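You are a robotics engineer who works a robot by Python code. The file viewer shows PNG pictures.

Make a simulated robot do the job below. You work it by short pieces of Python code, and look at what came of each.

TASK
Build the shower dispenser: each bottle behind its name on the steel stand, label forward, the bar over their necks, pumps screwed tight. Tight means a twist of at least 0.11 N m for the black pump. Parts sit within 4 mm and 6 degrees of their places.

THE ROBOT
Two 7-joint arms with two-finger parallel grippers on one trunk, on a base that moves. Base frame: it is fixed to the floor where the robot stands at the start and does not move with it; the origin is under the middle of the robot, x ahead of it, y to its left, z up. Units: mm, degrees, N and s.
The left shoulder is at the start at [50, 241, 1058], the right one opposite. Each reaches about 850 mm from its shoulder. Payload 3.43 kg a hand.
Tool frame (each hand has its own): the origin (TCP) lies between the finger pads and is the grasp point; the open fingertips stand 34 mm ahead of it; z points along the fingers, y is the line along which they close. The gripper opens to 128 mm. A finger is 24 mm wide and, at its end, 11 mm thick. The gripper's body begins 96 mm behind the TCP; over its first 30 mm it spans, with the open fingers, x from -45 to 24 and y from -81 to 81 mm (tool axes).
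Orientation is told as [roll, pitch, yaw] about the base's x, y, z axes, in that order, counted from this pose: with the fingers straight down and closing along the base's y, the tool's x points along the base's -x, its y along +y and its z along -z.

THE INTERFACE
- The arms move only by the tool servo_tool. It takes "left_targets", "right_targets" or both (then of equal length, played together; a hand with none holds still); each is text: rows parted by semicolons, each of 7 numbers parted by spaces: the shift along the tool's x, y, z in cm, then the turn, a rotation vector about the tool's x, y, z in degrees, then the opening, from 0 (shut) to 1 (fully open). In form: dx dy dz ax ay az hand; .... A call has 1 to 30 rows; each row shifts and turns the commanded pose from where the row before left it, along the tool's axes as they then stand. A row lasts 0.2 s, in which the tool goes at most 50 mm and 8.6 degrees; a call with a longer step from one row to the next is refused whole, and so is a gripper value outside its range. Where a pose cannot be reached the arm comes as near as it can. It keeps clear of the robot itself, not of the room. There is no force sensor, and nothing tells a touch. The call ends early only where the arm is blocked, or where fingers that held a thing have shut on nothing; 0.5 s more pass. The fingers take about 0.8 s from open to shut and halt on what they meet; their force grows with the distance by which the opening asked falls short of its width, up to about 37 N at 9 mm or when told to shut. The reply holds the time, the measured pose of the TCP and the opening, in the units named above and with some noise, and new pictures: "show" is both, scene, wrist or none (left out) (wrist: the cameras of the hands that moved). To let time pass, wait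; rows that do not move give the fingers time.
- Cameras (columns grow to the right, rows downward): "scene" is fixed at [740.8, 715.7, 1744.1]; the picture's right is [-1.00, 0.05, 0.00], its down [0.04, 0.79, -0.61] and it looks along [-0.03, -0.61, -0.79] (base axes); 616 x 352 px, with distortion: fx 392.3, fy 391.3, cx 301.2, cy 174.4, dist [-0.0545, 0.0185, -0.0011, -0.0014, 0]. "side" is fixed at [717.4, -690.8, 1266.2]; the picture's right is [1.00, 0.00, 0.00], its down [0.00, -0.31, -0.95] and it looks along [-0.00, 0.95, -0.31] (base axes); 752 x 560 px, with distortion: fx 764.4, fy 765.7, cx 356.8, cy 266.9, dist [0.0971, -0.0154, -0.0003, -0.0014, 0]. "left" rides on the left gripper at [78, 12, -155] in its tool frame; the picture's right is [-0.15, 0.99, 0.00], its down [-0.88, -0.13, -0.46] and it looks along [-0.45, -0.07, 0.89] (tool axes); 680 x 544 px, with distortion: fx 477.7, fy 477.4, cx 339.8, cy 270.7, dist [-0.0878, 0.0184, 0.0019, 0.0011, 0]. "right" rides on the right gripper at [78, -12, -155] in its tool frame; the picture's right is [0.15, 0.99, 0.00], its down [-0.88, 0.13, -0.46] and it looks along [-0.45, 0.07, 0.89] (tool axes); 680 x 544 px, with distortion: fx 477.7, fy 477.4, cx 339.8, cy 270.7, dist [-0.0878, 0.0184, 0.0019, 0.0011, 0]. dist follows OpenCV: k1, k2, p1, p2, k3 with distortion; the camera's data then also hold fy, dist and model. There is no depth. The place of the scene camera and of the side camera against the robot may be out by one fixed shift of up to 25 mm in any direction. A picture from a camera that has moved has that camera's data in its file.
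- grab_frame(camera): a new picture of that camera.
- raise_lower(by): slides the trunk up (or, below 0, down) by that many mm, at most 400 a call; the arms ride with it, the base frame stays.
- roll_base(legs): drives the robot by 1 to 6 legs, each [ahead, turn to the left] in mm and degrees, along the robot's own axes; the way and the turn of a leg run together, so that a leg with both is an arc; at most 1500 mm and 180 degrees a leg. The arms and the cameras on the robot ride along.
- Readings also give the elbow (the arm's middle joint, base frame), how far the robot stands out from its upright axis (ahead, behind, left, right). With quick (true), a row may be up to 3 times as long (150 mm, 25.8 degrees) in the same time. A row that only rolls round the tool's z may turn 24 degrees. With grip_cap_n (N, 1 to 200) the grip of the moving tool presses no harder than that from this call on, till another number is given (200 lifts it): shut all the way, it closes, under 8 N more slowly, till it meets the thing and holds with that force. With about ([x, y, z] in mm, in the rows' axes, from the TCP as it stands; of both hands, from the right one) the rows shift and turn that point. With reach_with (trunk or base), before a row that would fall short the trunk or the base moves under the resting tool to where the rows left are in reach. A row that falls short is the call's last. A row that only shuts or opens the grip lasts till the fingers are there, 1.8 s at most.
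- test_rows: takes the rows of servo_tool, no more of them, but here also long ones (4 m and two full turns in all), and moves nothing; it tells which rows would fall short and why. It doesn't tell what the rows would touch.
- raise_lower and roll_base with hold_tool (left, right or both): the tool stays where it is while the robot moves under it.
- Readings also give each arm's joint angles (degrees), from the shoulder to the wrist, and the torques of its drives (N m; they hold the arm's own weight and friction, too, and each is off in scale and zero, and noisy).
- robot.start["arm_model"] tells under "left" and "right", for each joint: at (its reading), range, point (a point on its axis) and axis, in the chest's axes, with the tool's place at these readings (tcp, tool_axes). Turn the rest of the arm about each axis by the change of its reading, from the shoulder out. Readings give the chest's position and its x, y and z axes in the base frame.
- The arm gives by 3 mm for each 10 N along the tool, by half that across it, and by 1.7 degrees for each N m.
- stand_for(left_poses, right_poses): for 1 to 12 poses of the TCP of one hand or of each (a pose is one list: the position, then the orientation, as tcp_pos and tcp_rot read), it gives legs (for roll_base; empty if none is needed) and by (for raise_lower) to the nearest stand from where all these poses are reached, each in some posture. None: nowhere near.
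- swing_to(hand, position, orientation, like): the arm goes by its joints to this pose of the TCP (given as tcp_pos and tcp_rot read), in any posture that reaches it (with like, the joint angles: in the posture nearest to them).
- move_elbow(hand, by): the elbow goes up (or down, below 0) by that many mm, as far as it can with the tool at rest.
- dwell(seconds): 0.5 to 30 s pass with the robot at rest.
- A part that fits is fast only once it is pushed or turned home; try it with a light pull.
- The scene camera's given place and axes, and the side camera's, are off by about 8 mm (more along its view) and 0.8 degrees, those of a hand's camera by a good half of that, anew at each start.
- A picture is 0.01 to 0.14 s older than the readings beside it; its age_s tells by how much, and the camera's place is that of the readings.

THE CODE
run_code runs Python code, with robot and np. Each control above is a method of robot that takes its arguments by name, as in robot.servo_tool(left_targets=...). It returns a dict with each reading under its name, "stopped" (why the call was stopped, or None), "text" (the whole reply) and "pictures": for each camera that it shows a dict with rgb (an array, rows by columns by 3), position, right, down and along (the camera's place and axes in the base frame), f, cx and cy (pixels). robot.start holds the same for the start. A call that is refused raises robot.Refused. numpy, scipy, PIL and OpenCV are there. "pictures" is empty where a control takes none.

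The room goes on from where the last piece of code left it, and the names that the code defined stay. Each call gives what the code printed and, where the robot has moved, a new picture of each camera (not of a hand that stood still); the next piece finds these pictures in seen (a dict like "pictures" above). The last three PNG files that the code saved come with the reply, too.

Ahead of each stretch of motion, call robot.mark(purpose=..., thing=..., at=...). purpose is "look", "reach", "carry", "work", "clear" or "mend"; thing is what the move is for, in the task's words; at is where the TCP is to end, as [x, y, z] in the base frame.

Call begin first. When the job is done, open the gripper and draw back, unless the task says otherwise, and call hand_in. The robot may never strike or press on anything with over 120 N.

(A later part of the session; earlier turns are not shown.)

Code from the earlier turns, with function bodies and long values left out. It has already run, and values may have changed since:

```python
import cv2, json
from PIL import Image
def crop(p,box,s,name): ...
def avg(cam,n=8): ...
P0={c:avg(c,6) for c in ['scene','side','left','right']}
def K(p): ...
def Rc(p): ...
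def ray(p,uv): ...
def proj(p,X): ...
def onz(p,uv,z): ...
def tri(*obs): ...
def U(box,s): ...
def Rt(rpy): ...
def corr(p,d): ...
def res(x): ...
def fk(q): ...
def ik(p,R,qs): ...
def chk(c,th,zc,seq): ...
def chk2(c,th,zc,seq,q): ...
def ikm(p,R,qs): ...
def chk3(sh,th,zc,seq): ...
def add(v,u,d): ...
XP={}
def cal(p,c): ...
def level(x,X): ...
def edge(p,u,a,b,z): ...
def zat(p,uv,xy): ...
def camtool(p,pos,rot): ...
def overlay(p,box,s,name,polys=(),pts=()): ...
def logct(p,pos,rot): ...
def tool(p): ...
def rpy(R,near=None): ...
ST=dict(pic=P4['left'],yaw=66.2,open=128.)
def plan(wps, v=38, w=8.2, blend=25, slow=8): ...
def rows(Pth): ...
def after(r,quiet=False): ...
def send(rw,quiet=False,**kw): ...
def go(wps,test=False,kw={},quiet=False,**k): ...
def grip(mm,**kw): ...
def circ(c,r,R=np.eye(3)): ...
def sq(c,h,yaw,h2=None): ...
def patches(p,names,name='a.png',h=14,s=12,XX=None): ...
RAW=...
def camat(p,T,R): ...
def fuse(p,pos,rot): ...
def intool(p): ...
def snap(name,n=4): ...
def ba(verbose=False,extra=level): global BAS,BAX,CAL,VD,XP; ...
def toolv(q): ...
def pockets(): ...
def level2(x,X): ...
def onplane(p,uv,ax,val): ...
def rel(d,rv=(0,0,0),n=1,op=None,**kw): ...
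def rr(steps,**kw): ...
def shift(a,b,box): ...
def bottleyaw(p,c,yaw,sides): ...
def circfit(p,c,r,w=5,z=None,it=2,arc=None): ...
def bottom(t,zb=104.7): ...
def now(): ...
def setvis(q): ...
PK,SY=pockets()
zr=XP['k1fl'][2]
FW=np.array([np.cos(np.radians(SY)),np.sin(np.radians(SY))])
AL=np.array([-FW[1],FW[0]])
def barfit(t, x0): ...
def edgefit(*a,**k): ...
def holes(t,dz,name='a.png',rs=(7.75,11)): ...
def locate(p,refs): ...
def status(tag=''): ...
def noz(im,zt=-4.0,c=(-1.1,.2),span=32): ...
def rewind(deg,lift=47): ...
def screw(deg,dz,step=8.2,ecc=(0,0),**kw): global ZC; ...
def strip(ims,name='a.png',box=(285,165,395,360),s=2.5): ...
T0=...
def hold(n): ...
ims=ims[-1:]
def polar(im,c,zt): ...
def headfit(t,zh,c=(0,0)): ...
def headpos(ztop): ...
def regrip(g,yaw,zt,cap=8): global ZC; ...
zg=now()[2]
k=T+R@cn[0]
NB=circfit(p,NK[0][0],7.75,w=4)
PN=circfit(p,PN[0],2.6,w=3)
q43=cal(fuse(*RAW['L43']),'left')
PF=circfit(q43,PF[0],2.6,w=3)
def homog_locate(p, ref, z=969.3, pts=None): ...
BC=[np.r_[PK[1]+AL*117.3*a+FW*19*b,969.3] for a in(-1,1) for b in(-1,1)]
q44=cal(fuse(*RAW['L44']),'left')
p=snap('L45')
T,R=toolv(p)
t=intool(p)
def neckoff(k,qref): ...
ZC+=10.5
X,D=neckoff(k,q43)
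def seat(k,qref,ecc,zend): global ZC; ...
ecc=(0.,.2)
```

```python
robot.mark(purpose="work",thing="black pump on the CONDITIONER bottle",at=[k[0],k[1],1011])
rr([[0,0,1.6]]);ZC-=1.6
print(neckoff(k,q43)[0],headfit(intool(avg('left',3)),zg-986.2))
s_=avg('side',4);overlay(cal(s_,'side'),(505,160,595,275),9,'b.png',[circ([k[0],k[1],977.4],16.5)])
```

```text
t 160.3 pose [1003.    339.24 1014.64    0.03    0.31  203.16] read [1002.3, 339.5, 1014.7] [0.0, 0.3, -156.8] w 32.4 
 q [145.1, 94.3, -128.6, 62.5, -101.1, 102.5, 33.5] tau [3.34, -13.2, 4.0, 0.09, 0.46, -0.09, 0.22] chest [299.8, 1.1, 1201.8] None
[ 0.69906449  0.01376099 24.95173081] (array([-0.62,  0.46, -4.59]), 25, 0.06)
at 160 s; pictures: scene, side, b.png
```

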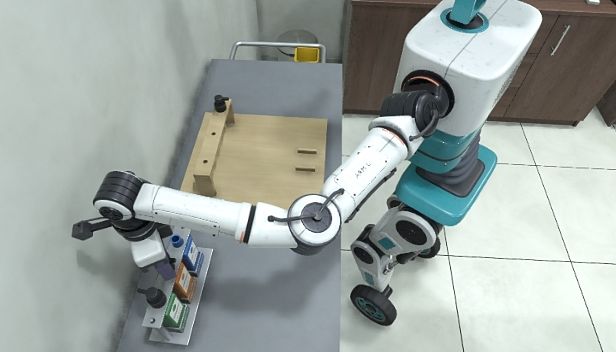

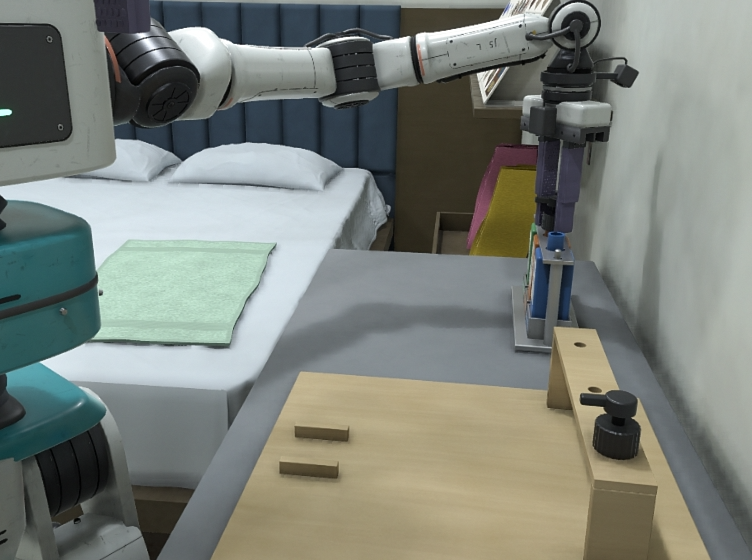

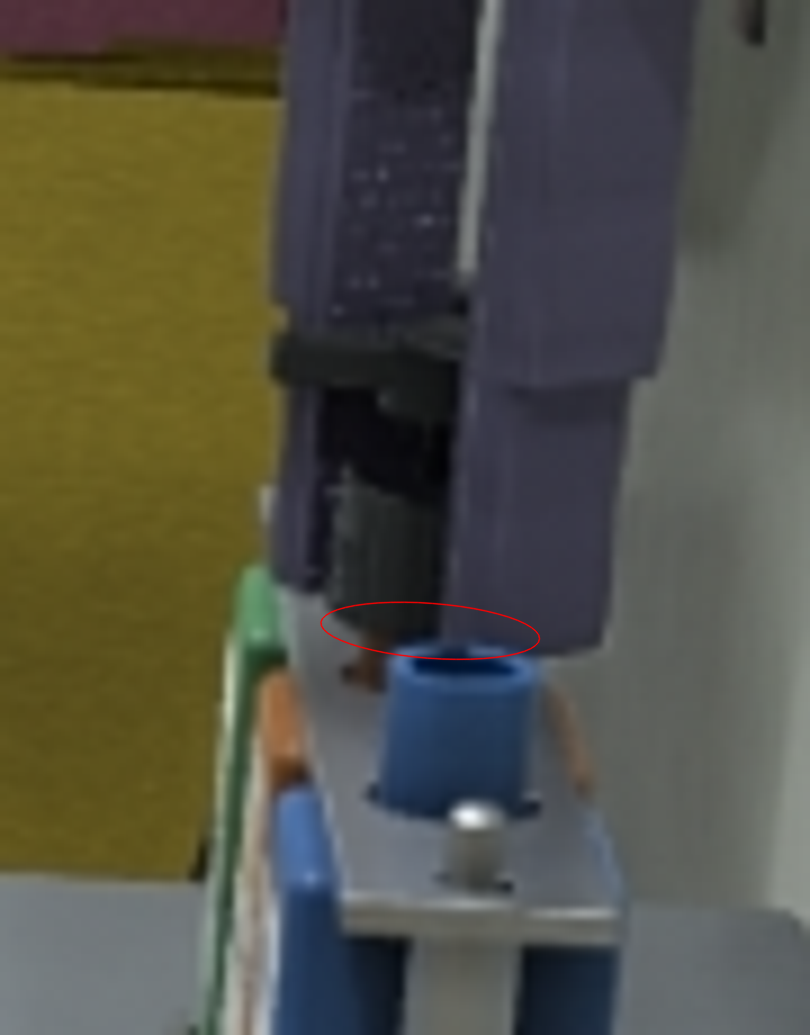

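```python
ecc=(.3,.1)
dg=ST['r']['left_joint angles'][6]+168.5
n,a,tq=screw(dg,dg/120,step=8.5,ecc=ecc);TOT=dg
s_=avg('side',4);overlay(cal(s_,'side'),(505,160,595,275),9,'b.png',[circ([k[0],k[1],977.4-TOT/120],16.5)])
if not ST['r']['stopped'] and abs(a-28.25)<4:
    rewind(336,lift=50)
    g,h,p=headpos(1022.3-TOT/120);print(g,h)
    s_=avg('side',4);overlay(cal(s_,'side'),(505,160,595,275),9,'c.png',[circ([k[0],k[1],977.4-TOT/120],16.5)])
```

```text
1013.2 t 165.8 [1004.22  338.24 1012.22   -0.02   -0.01    0.67] w 32.4 tau [3.5, -9.11, 4.14, 0.4, 0.68, -0.25, 0.2] q7 -169.0 spout (27.5, 8.0)
t 170.7 pose [1004.31  338.7  1062.57    0.17   -0.26  337.44] read [1004.5, 340.0, 1063.2] [0.2, -0.2, -22.6] w 48.2 
 q [104.1, 90.6, -82.7, 59.5, -101.5, 108.0, 166.6] tau [3.95, -3.38, 4.58, 0.33, 0.04, 0.03, 0.29] chest [299.9, 1.1, 1201.7] None
[1003.75310329  340.38380403 1020.61313532] (array([ 1.35,  1.21, 41.96]), 26, 0.06)
at 171 s; pictures: scene, left, side, b.png, c.png
```

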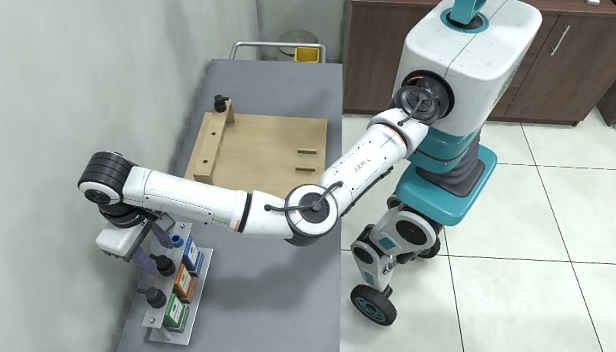

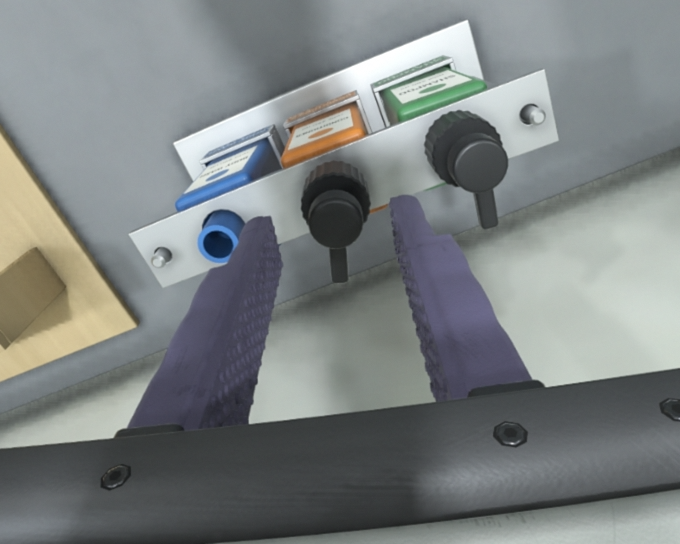

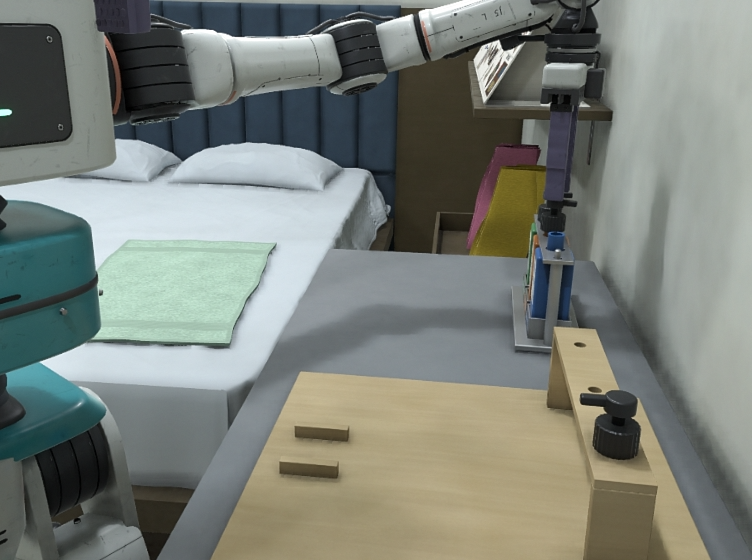

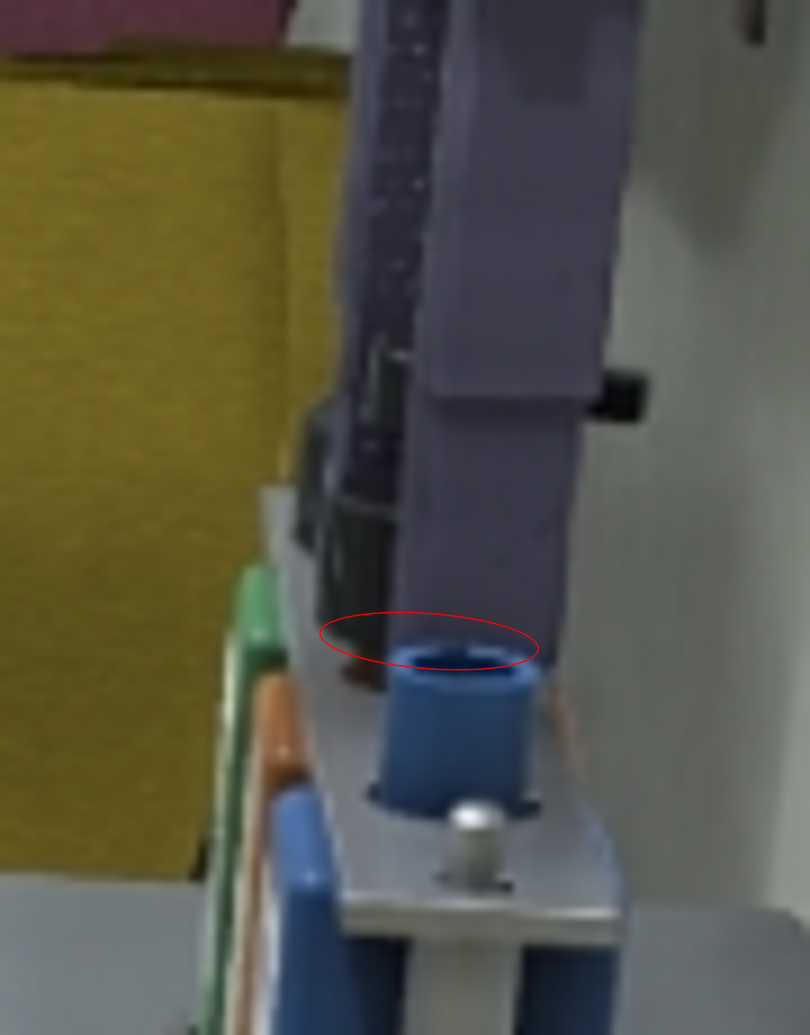

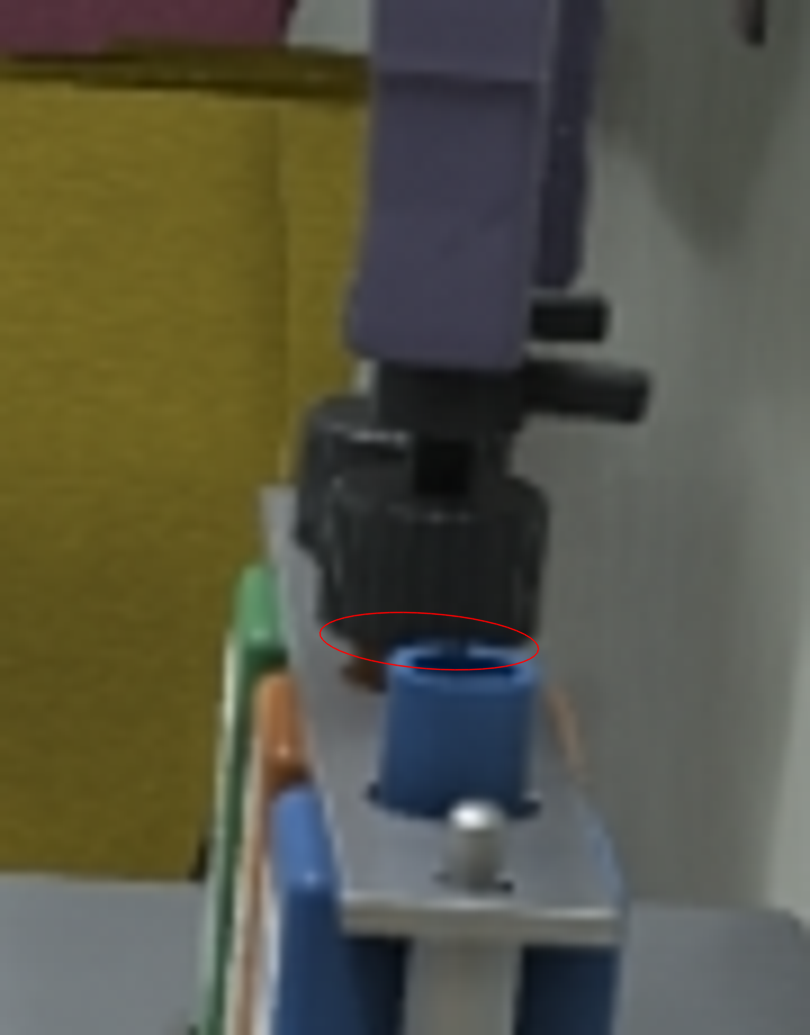

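```python
ecc,p=regrip(g,336.5,1016.8,cap=12);a0=noz(p['rgb'],c=ecc,span=45)[0];print(a0)
dg=ST['r']['left_joint angles'][6]+168.5
n,a,tq=screw(dg,dg/120+.3,step=8.5,ecc=ecc);TOT+=dg
if not ST['r']['stopped'] and abs(a-a0)<5:
    sp=n[5]-a;print('spout heading',sp,'turned',TOT)
    rewind(sp+180+29-n[5],lift=47)
    g,h,p=headpos(1022.6-TOT/120);print(g,h)
    s_=avg('side',4);overlay(cal(s_,'side'),(505,160,595,275),9,'c.png',[circ([k[0],k[1],977.4-TOT/120],16.5)])
```

```text
[1004.14  341.   1015.98   -0.05    0.24  335.96] head in tool (array([ 0.05,  0.25, -4.63]), 18, 0.05)
t 173.4 pose [1003.27  341.75 1015.17   -0.03    0.29  335.86] read [1003.7, 342.5, 1014.8] [-0.1, 0.3, -24.1] w 32.4 
 q [98.4, 92.7, -87.1, 61.2, -96.0, 100.0, 165.8] tau [3.89, -1.38, 4.77, 0.01, 0.13, 0.07, 0.26] chest [299.9, 1.0, 1201.7] None
head in tool (array([ 0.53,  0.65, -5.44]), 22, 0.07)
2.75
1012.1 t 182.1 [1003.13  340.93 1013.59   -0.2    -0.07    1.72] w 32.4 tau [2.52, 4.34, 3.56, -0.21, 0.18, 0.08, 0.18] q7 -168.2 spout (2.75, 7.3)
spout heading -1.0270187589359636 turned 536.3
t 185.9 pose [1002.78  340.91 1060.12    0.29   -0.21  208.01] read [1002.6, 341.4, 1059.9] [0.3, -0.2, -152.0] w 48.4 
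 q [75.8, 90.6, -54.6, 58.8, -100.9, 108.1, 36.6] tau [3.93, 5.91, 4.54, 0.44, 0.16, 0.03, 0.15] chest [299.1, -0.5, 1199.2] None
[1002.55175292  339.6764278  1018.14056319] (array([-0.63,  0.77, 41.99]), 35, 0.06)
at 186 s; pictures: scene, left, side, c.png
```

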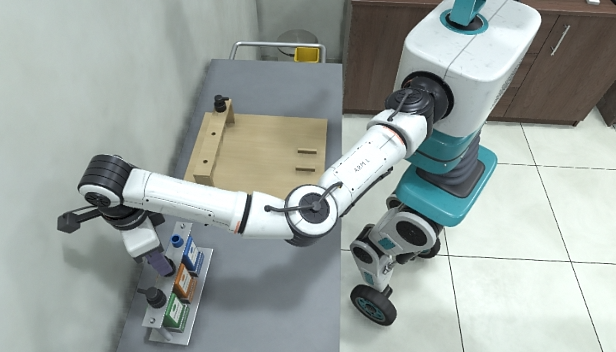

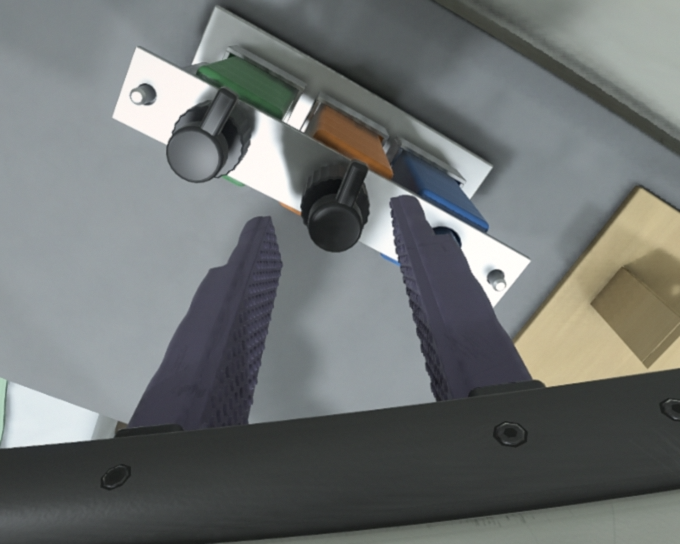

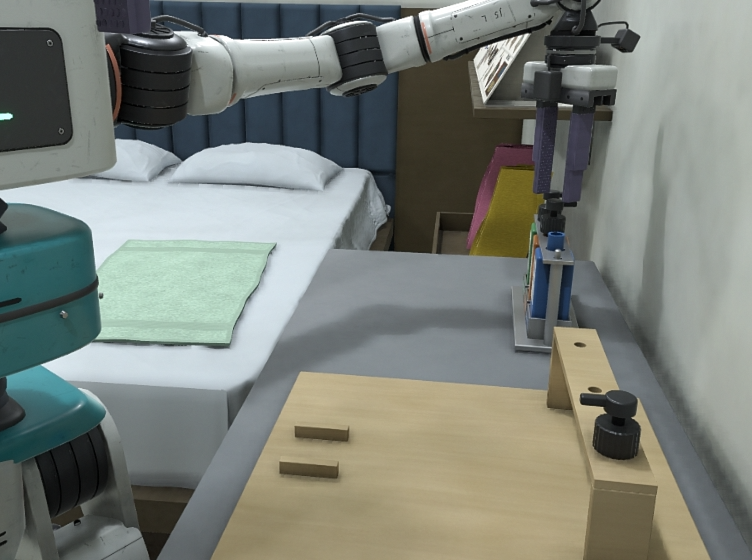

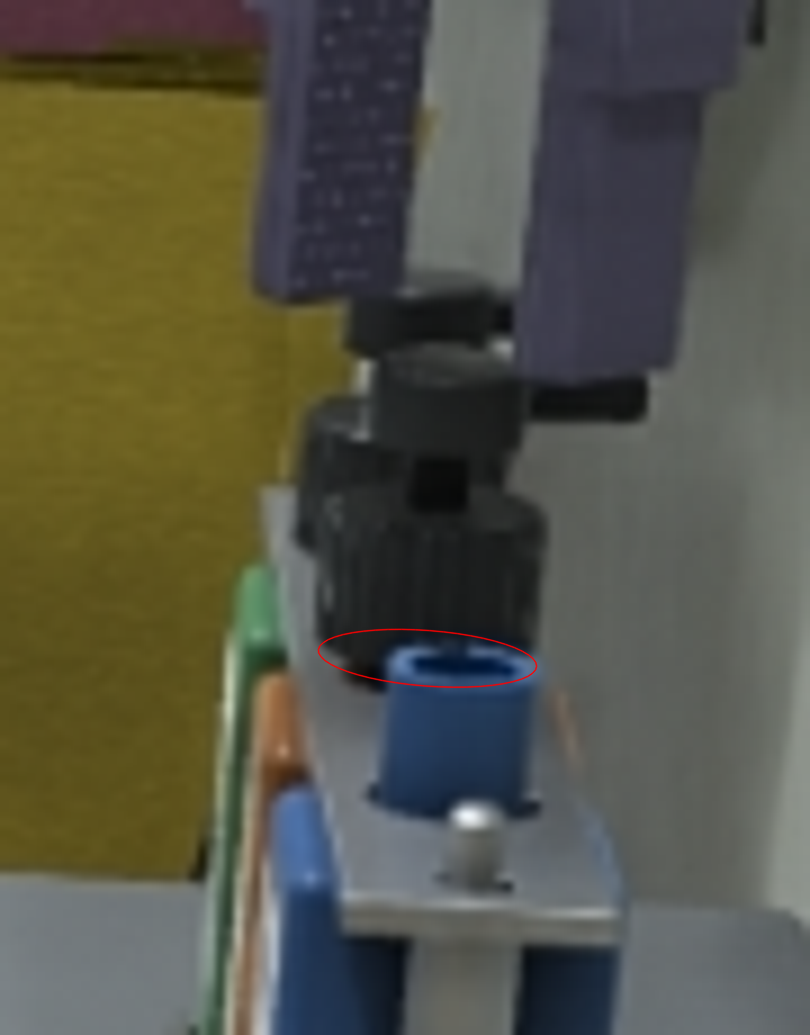

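```python
def finish(g,yaw,zt):
    global TOT,ims,ecc
    ecc,p=regrip(g,yaw,zt,cap=15);ims=[p['rgb']]
    dg=716-TOT;n,a,tq=screw(dg,dg/120+.2,step=8.5,ecc=ecc);TOT+=dg;ims.append(avg('left',3)['rgb']);tw=[T0-tq]
    while sum(x>.17 for x in tw)<2 and ST['r']['left_joint angles'][6]>-165.5 and len(tw)<7 and not ST['r']['stopped']:
        n,a,tq=screw(5,.02,step=2.5,ecc=ecc);TOT+=5;ims.append(avg('left',3)['rgb']);tw.append(T0-tq)
    print('twist',np.round(tw,2),TOT)
    Image.fromarray(np.vstack([polar(i,ecc,-4) for i in ims])).save('b.png');strip(ims)
finish(g,208,1014.3)
```

```text
[1002.48  341.76 1013.96   -0.34    0.04  207.88] head in tool (array([-0.32,  1.02, -4.18]), 35, 0.07)
t 188.4 pose [1003.28  339.55 1014.34   -0.26    0.05  207.87] read [1002.6, 340.6, 1014.7] [-0.3, 0.1, -152.2] w 32.1 
 q [69.7, 93.4, -61.0, 62.0, -93.4, 98.4, 38.6] tau [4.04, 6.93, 5.05, -0.45, 0.16, 0.03, 0.25] chest [299.1, -0.5, 1199.2] None
head in tool (array([ 0.17,  0.53, -3.8 ]), 35, 0.08)
1012.6 t 193.2 [1003.58  339.03 1013.01    0.36   -0.16   28.33] w 32.1 tau [3.59, 6.92, 4.8, -0.14, 0.86, 0.0, 0.01] q7 -141.0 spout (-30.0, -0.0)
1012.6 t 193.9 [1003.51  339.2  1012.52    0.48   -0.09   23.38] w 32.0 tau [4.25, 6.84, 4.85, -0.26, 0.71, -0.17, 0.01] q7 -146.0 spout (43.75, -0.8)
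twist [0.22 0.22] 721.0
at 194 s; pictures: scene, left, side, b.png, a.png
```

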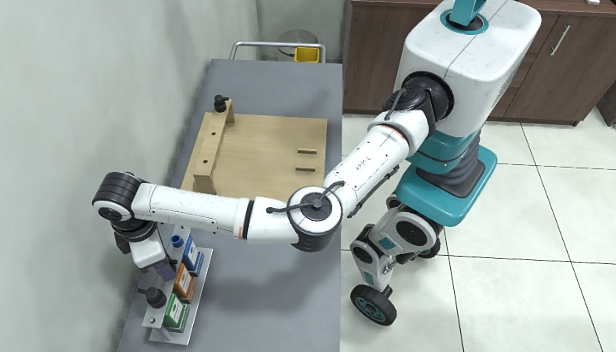

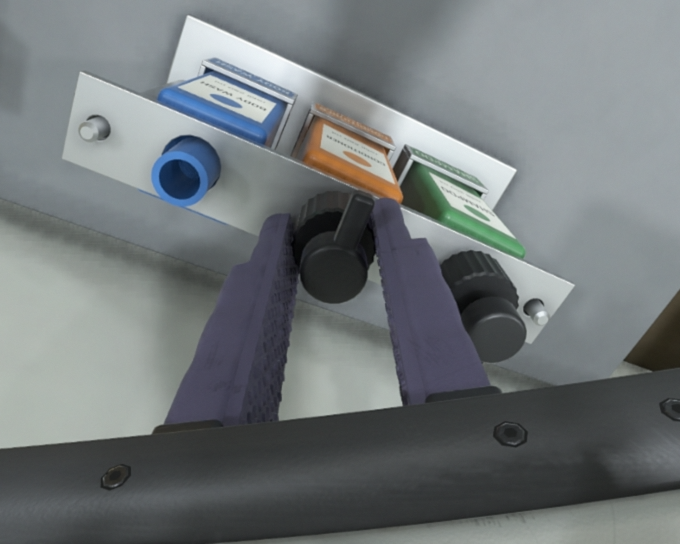

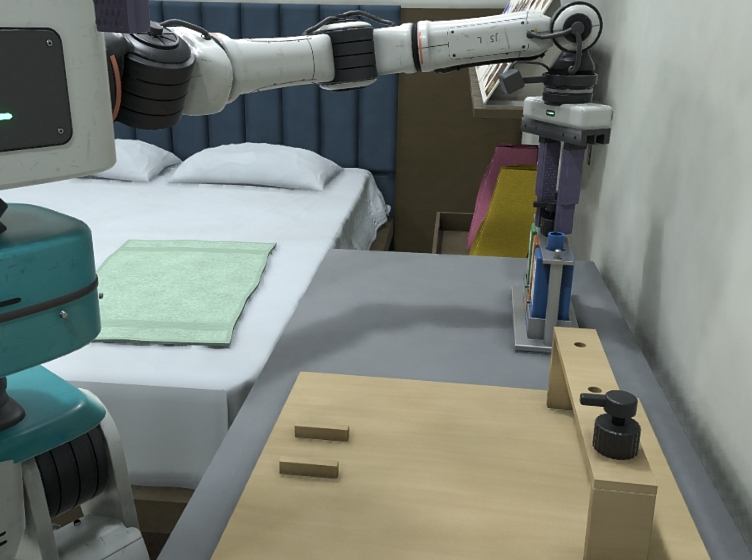

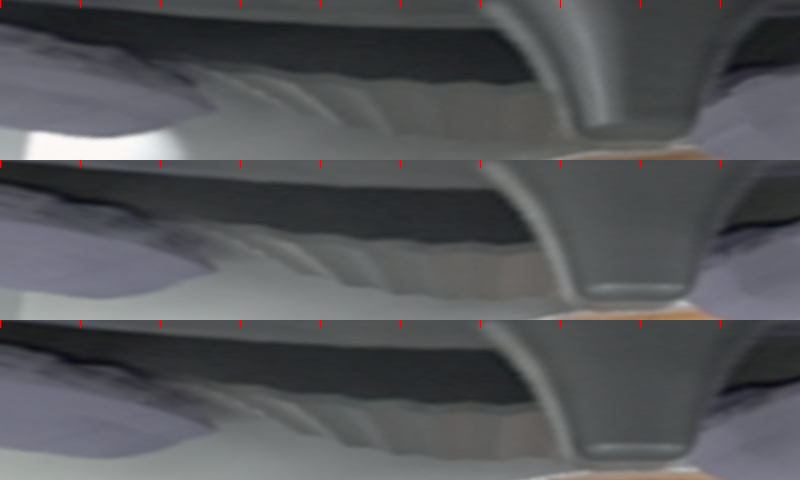

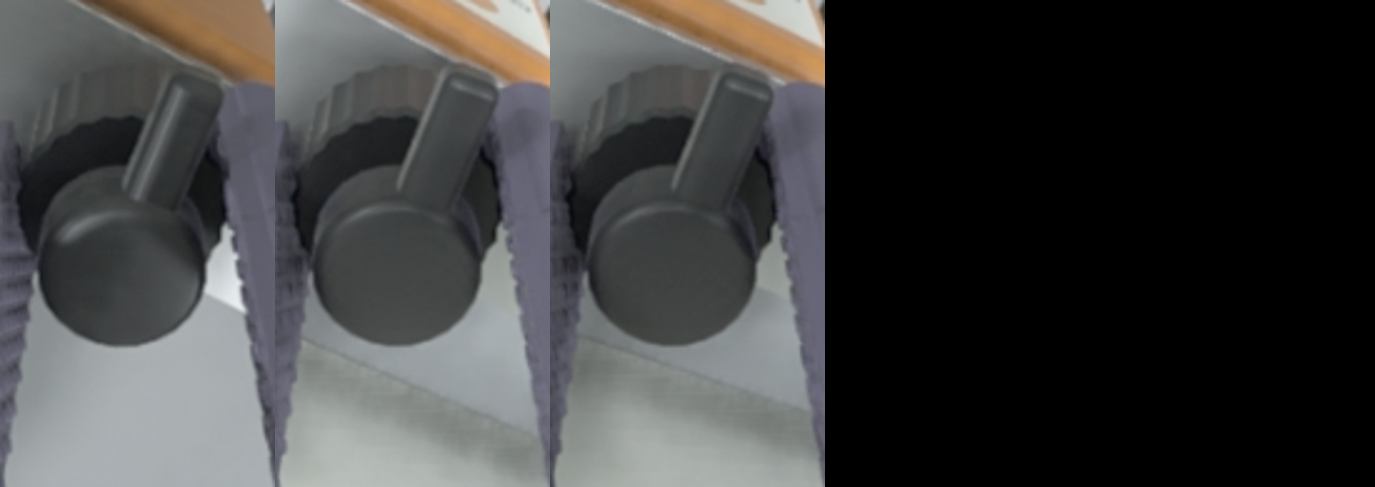

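```python
sN=avg('scene',6);print('stand shift (scene px)',shift(P0['scene'],sN,(145,325,195,350)),shift(P0['scene'],sN,(205,243,220,262)))
s_=avg('side',4);print('stand shift (side px)',shift(P0['side'],s_,(505,335,545,358)))
p=snap('L46');print(homog_locate(p,q43,pts=BC))
overlay(p,(150,10,560,270),3.4,'a.png',[sq([*kk,zr],27.9,SY) for kk in PK]+[sq([*kk,960.5],24,SY) for kk in PK])
print(circfit(p,PN[0],2.6,w=4),PN,circfit(p,PF[0],2.6,w=4),PF)
def rectify(im,T,R,z,c,h=45,s=8):
    q=cal(camat(ST['pic'],T,R),'left');a=np.arange(-h,h,1/s);X=np.r_[c[:2],z]+a[None,:,None]*np.r_[AL,0]+a[:,None,None]*np.r_[FW,0]
    uv=proj(q,X.reshape(-1,3)).reshape(len(a),len(a),2).astype(np.float32);return cv2.remap(im,uv[...,0],uv[...,1],cv2.INTER_CUBIC)
Image.fromarray(np.hstack([rectify(ims[1],[1003.58,339.03,1013.01],Rt([.36,-.16,28.33]),961,PK[1]),rectify(ims[2],[1003.51,339.2,1012.52],Rt([.48,-.09,23.38]),961,PK[1])])).save('b.png')
```

```text
stand shift (scene px) (array([0.11, 0.41]), 0.715) (array([-0.04, -0.08]), 0.999)
stand shift (side px) (array([ 0.32, -0.02]), 0.743)
[[-0.14  0.58  0.  ]
 [ 0.23  0.46  0.  ]
 [-0.24  0.07  0.  ]
 [-0.61 -3.22  0.  ]]
(array([985.26, 236.  , 978.89]), np.float64(2.5), 0.04) (array([984.23, 235.62, 978.89]), np.float64(2.7), 0.14) (array([1021.6 ,  446.08,  978.77]), np.float64(2.5), 0.06) (array([1020.42,  445.24,  978.77]), np.float64(2.75), 0.09)
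at 194 s; pictures: a.png, b.png
```

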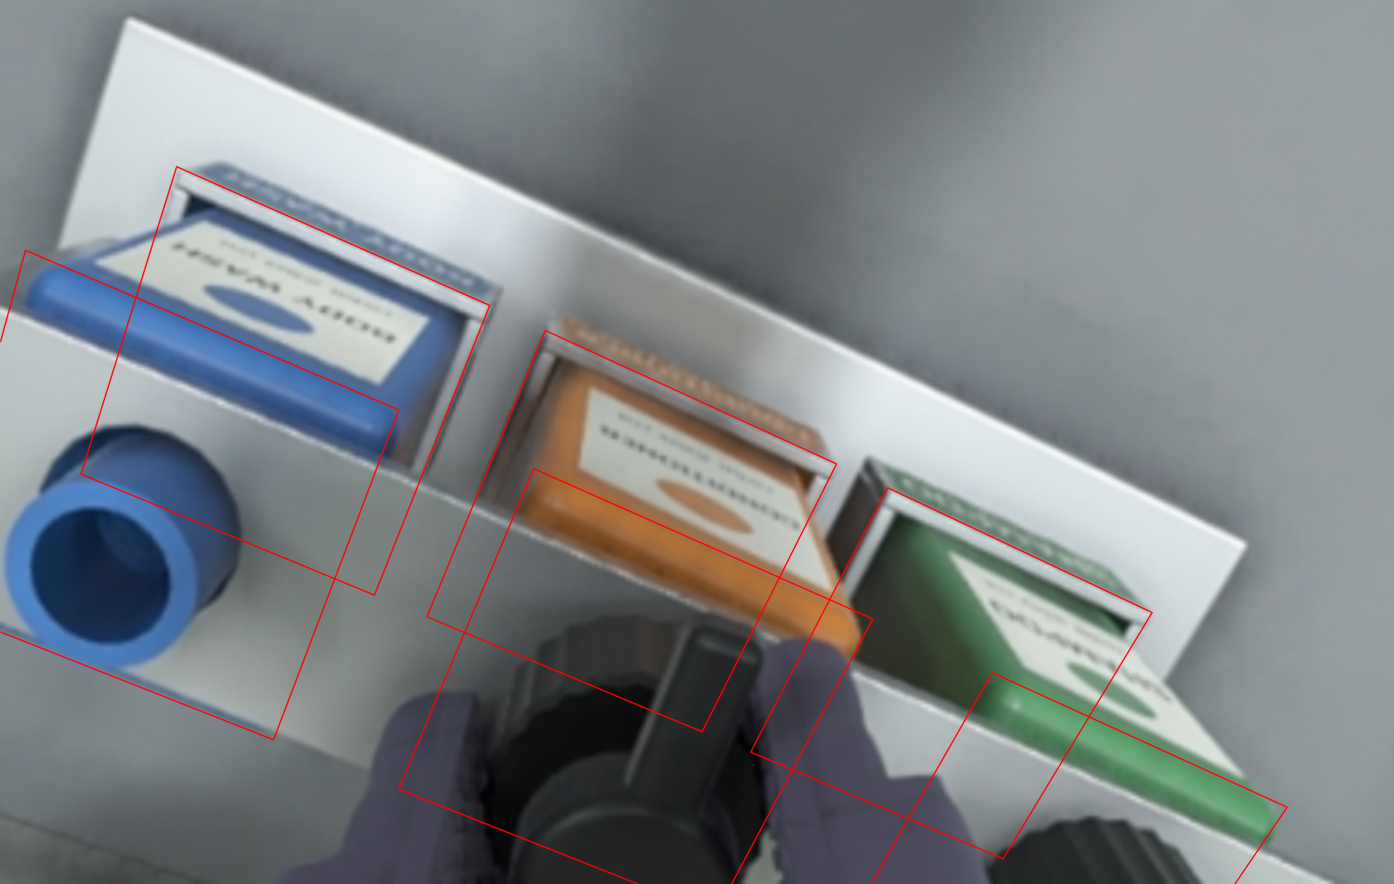

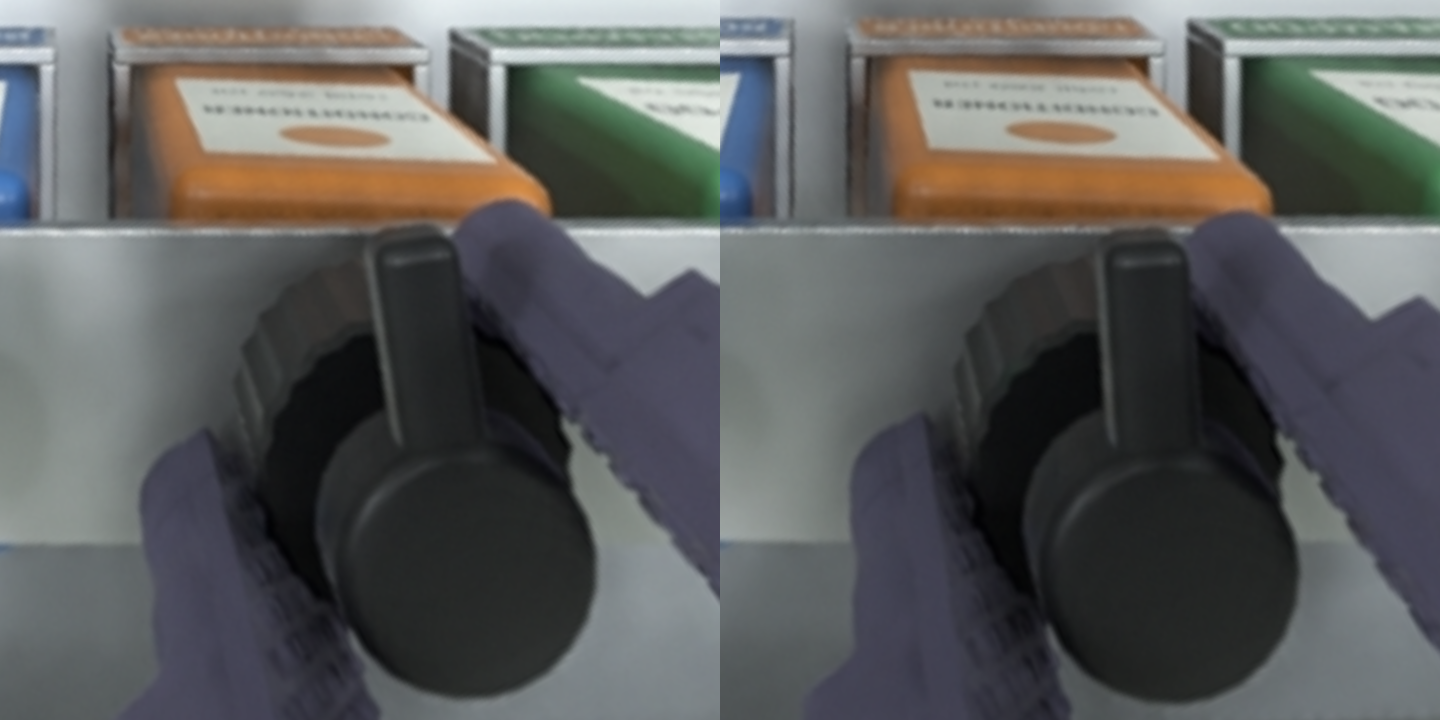

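```python
n,a,tq=screw(6,.02,step=3,ecc=ecc);TOT+=6;ims.append(avg('left',3)['rgb']);print('twist',T0-tq)
hold(2)
Image.fromarray(np.vstack([polar(i,ecc,-4) for i in ims])).save('b.png')
```

```text
1012.6 t 194.7 [1002.54  339.31 1012.65    0.53   -0.12   17.65] w 32.1 tau [3.5, 8.21, 4.5, 0.17, 0.48, -0.17, -0.1] q7 -151.5 spout (-28.75, -0.3)
twist 0.3315555555555555
twist [0.22 0.27] 0.247
at 196 s; pictures: scene, left, side, b.png
```

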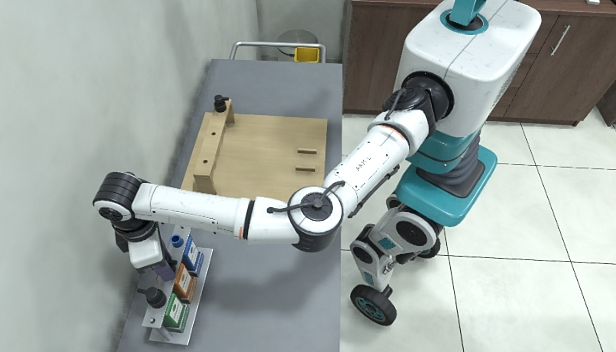

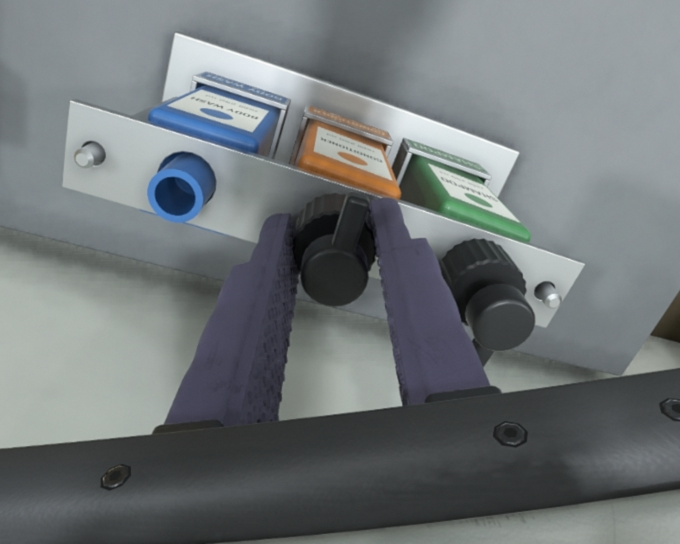

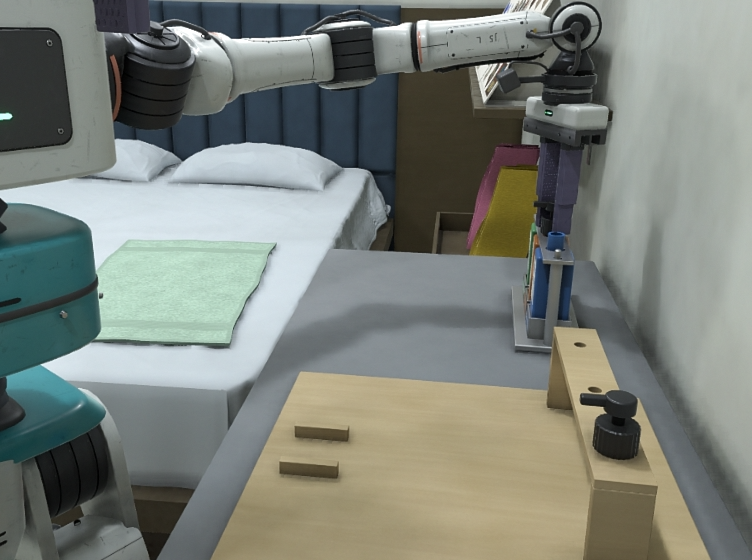

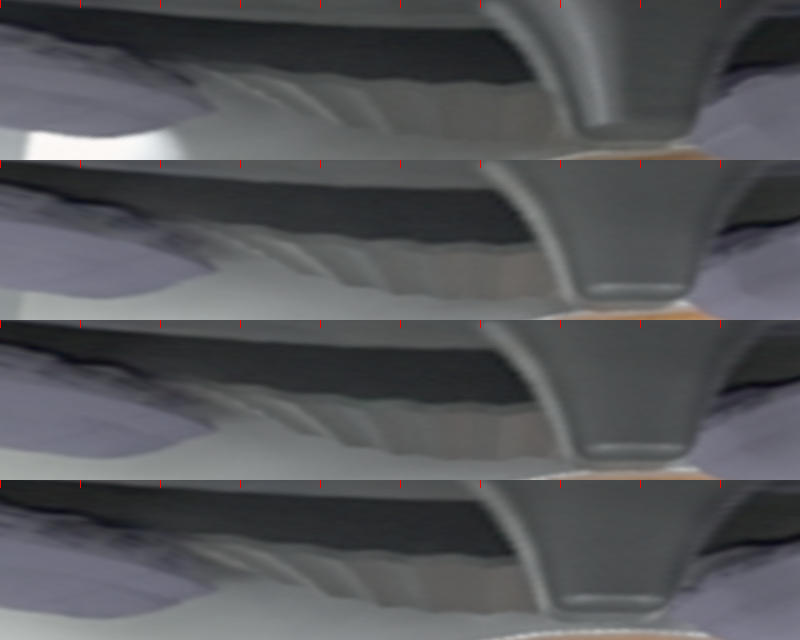

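```python
n=now()
robot.mark(purpose="clear",thing="black pump on the CONDITIONER bottle",at=[n[0],n[1],1065])
rr([[0,0,-.3,0,0,0,40],[0,0,-1,0,0,0,48]],quiet=True)
pp=XP['p1']+[.6,.3,0];n=now()
robot.mark(purpose="reach",thing="black pump for the BODY WASH bottle",at=[pp[0],pp[1],981])
wp=[[n[0],n[1],1075,0,0,n[5],50],[pp[0]+2,pp[1]+15,1055,0,0,195,52],[pp[0],pp[1],1030,0,0,200,52]]
go(wp,test=True,blend=18,w=8.5);go(wp,blend=18,w=8.5)
g,h,p=headpos(986.2);print(g,h)
overlay(intool(p),(260,140,410,300),6,'a.png',[circ(h[0],11.85),circ(h[0]+[0,0,44.7],16.5)])
```

```text
26 every row is in reach
t 202.8 pose [ 929.47 -172.91 1029.92    0.25   -0.24  199.97] read [928.9, -172.7, 1029.9] [0.2, -0.3, -160.0] w 51.0 
 q [88.2, 35.7, -72.6, 63.3, -98.7, 103.7, 88.3] tau [15.1, 0.31, 4.71, 0.0, 0.09, 0.06, 0.23] chest [299.5, 0.2, 1198.9] None
[ 928.49410733 -172.96394882  986.19813742] (array([-0.75, -0.47, 43.72]), 26, 0.05)
at 203 s; pictures: scene, left, side, a.png
```

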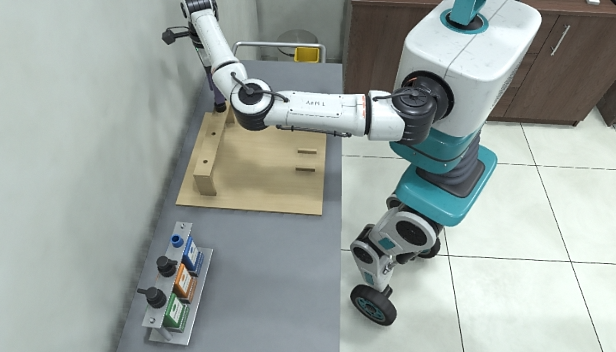

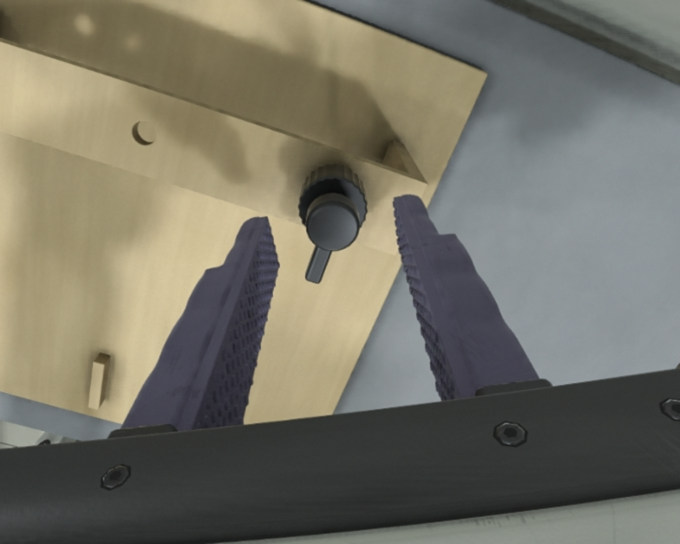

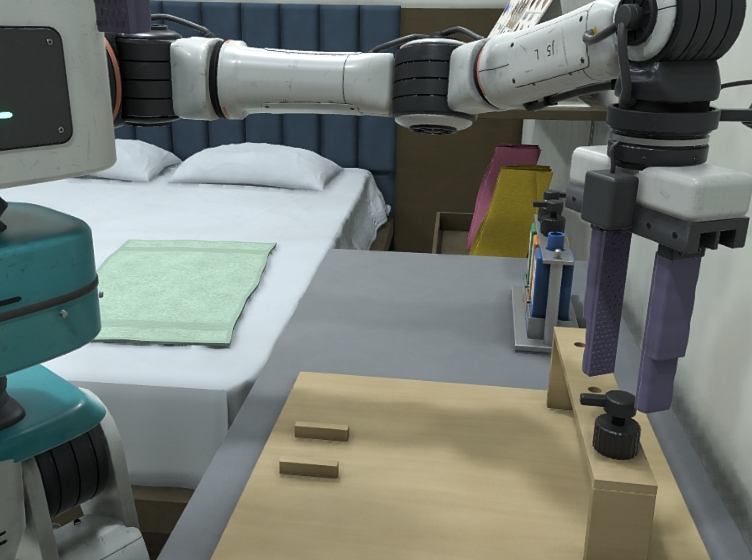

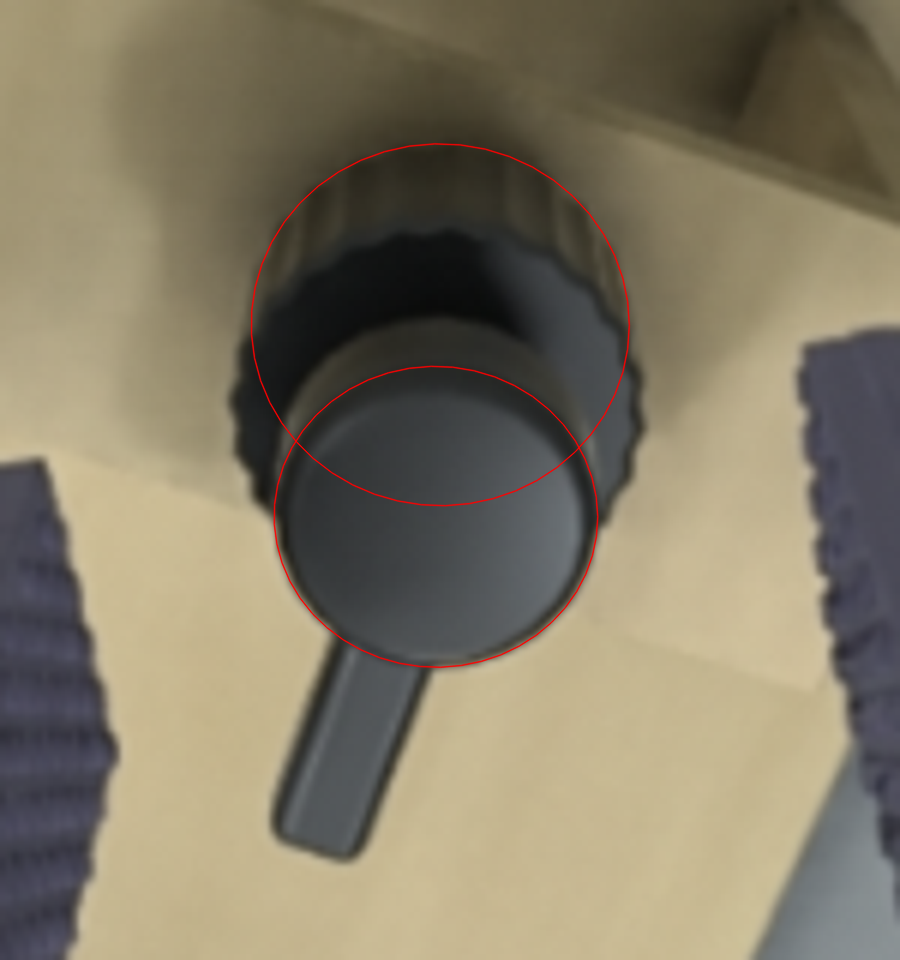

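```python
ecc,p=regrip(g,200,981.3,cap=12);zg=now()[2];a0=noz(p['rgb'],zt=zg-985.5,c=ecc,span=45)[0];print('spout',a0)
n=now();k=NB[0];e=k-Rt([0,0,202])@[ecc[0],ecc[1],0]
robot.mark(purpose="carry",thing="black pump for the BODY WASH bottle",at=[k[0],k[1],1018])
wp=[[n[0],n[1],1098,0,0,n[5],0],[950,80,1118,0,0,201,0],[e[0]-6,e[1]-25,1120,0,0,202,0],[e[0],e[1],1118,0,0,202,0]]
Pth=plan(wp,blend=20);tx=robot.test_rows(left_targets='; '.join(rows(Pth)))['text'];print(tx)
if 'every row is in reach' in tx:
    go(wp,blend=20)
    p=snap('L47');t=intool(p);T,R=toolv(p)
    X=R.T@(k-T);cn=circfit(t,X,7.75,w=5,arc=lambda a:not 140<a<220);print('neck in tool',X,cn)
    overlay(t,(270,130,400,270),8,'a.png',[circ(cn[0],7.75),circ([ecc[0],ecc[1],120],3)])
```

```text
[ 928.88 -173.18  982.6    -0.23   -0.05  200.08] head in tool (array([-0.17, -0.58, -3.59]), 25, 0.08)
t 205.5 pose [ 928.98 -173.35  982.5    -0.22   -0.05  200.07] read [928.3, -173.3, 982.7] [-0.3, 0.0, -159.9] w 32.2 
 q [83.5, 36.3, -73.8, 64.6, -100.1, 99.0, 88.9] tau [14.76, 1.5, 5.01, 0.22, 0.1, 0.06, 0.23] chest [299.5, 0.1, 1198.9] None
head in tool (array([-0.28,  0.34, -3.69]), 26, 0.06)
spout 29.0
every row is in reach
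t 209.6 pose [ 991.57  277.16 1118.04   -0.2     0.27  201.95] read [991.1, 277.7, 1118.1] [-0.2, 0.3, -158.0] w 32.2 
 q [140.2, 85.5, -113.7, 66.2, -98.2, 115.5, 42.0] tau [5.11, -11.51, 4.84, 0.16, 0.05, 0.01, 0.25] chest [299.6, 0.1, 1198.6] None
neck in tool [ -0.84603614   1.29591487 128.33668007] (array([ -0.81,   1.52, 128.34]), np.float64(7.72), 0.02)
at 210 s; pictures: scene, left, side, a.png
```

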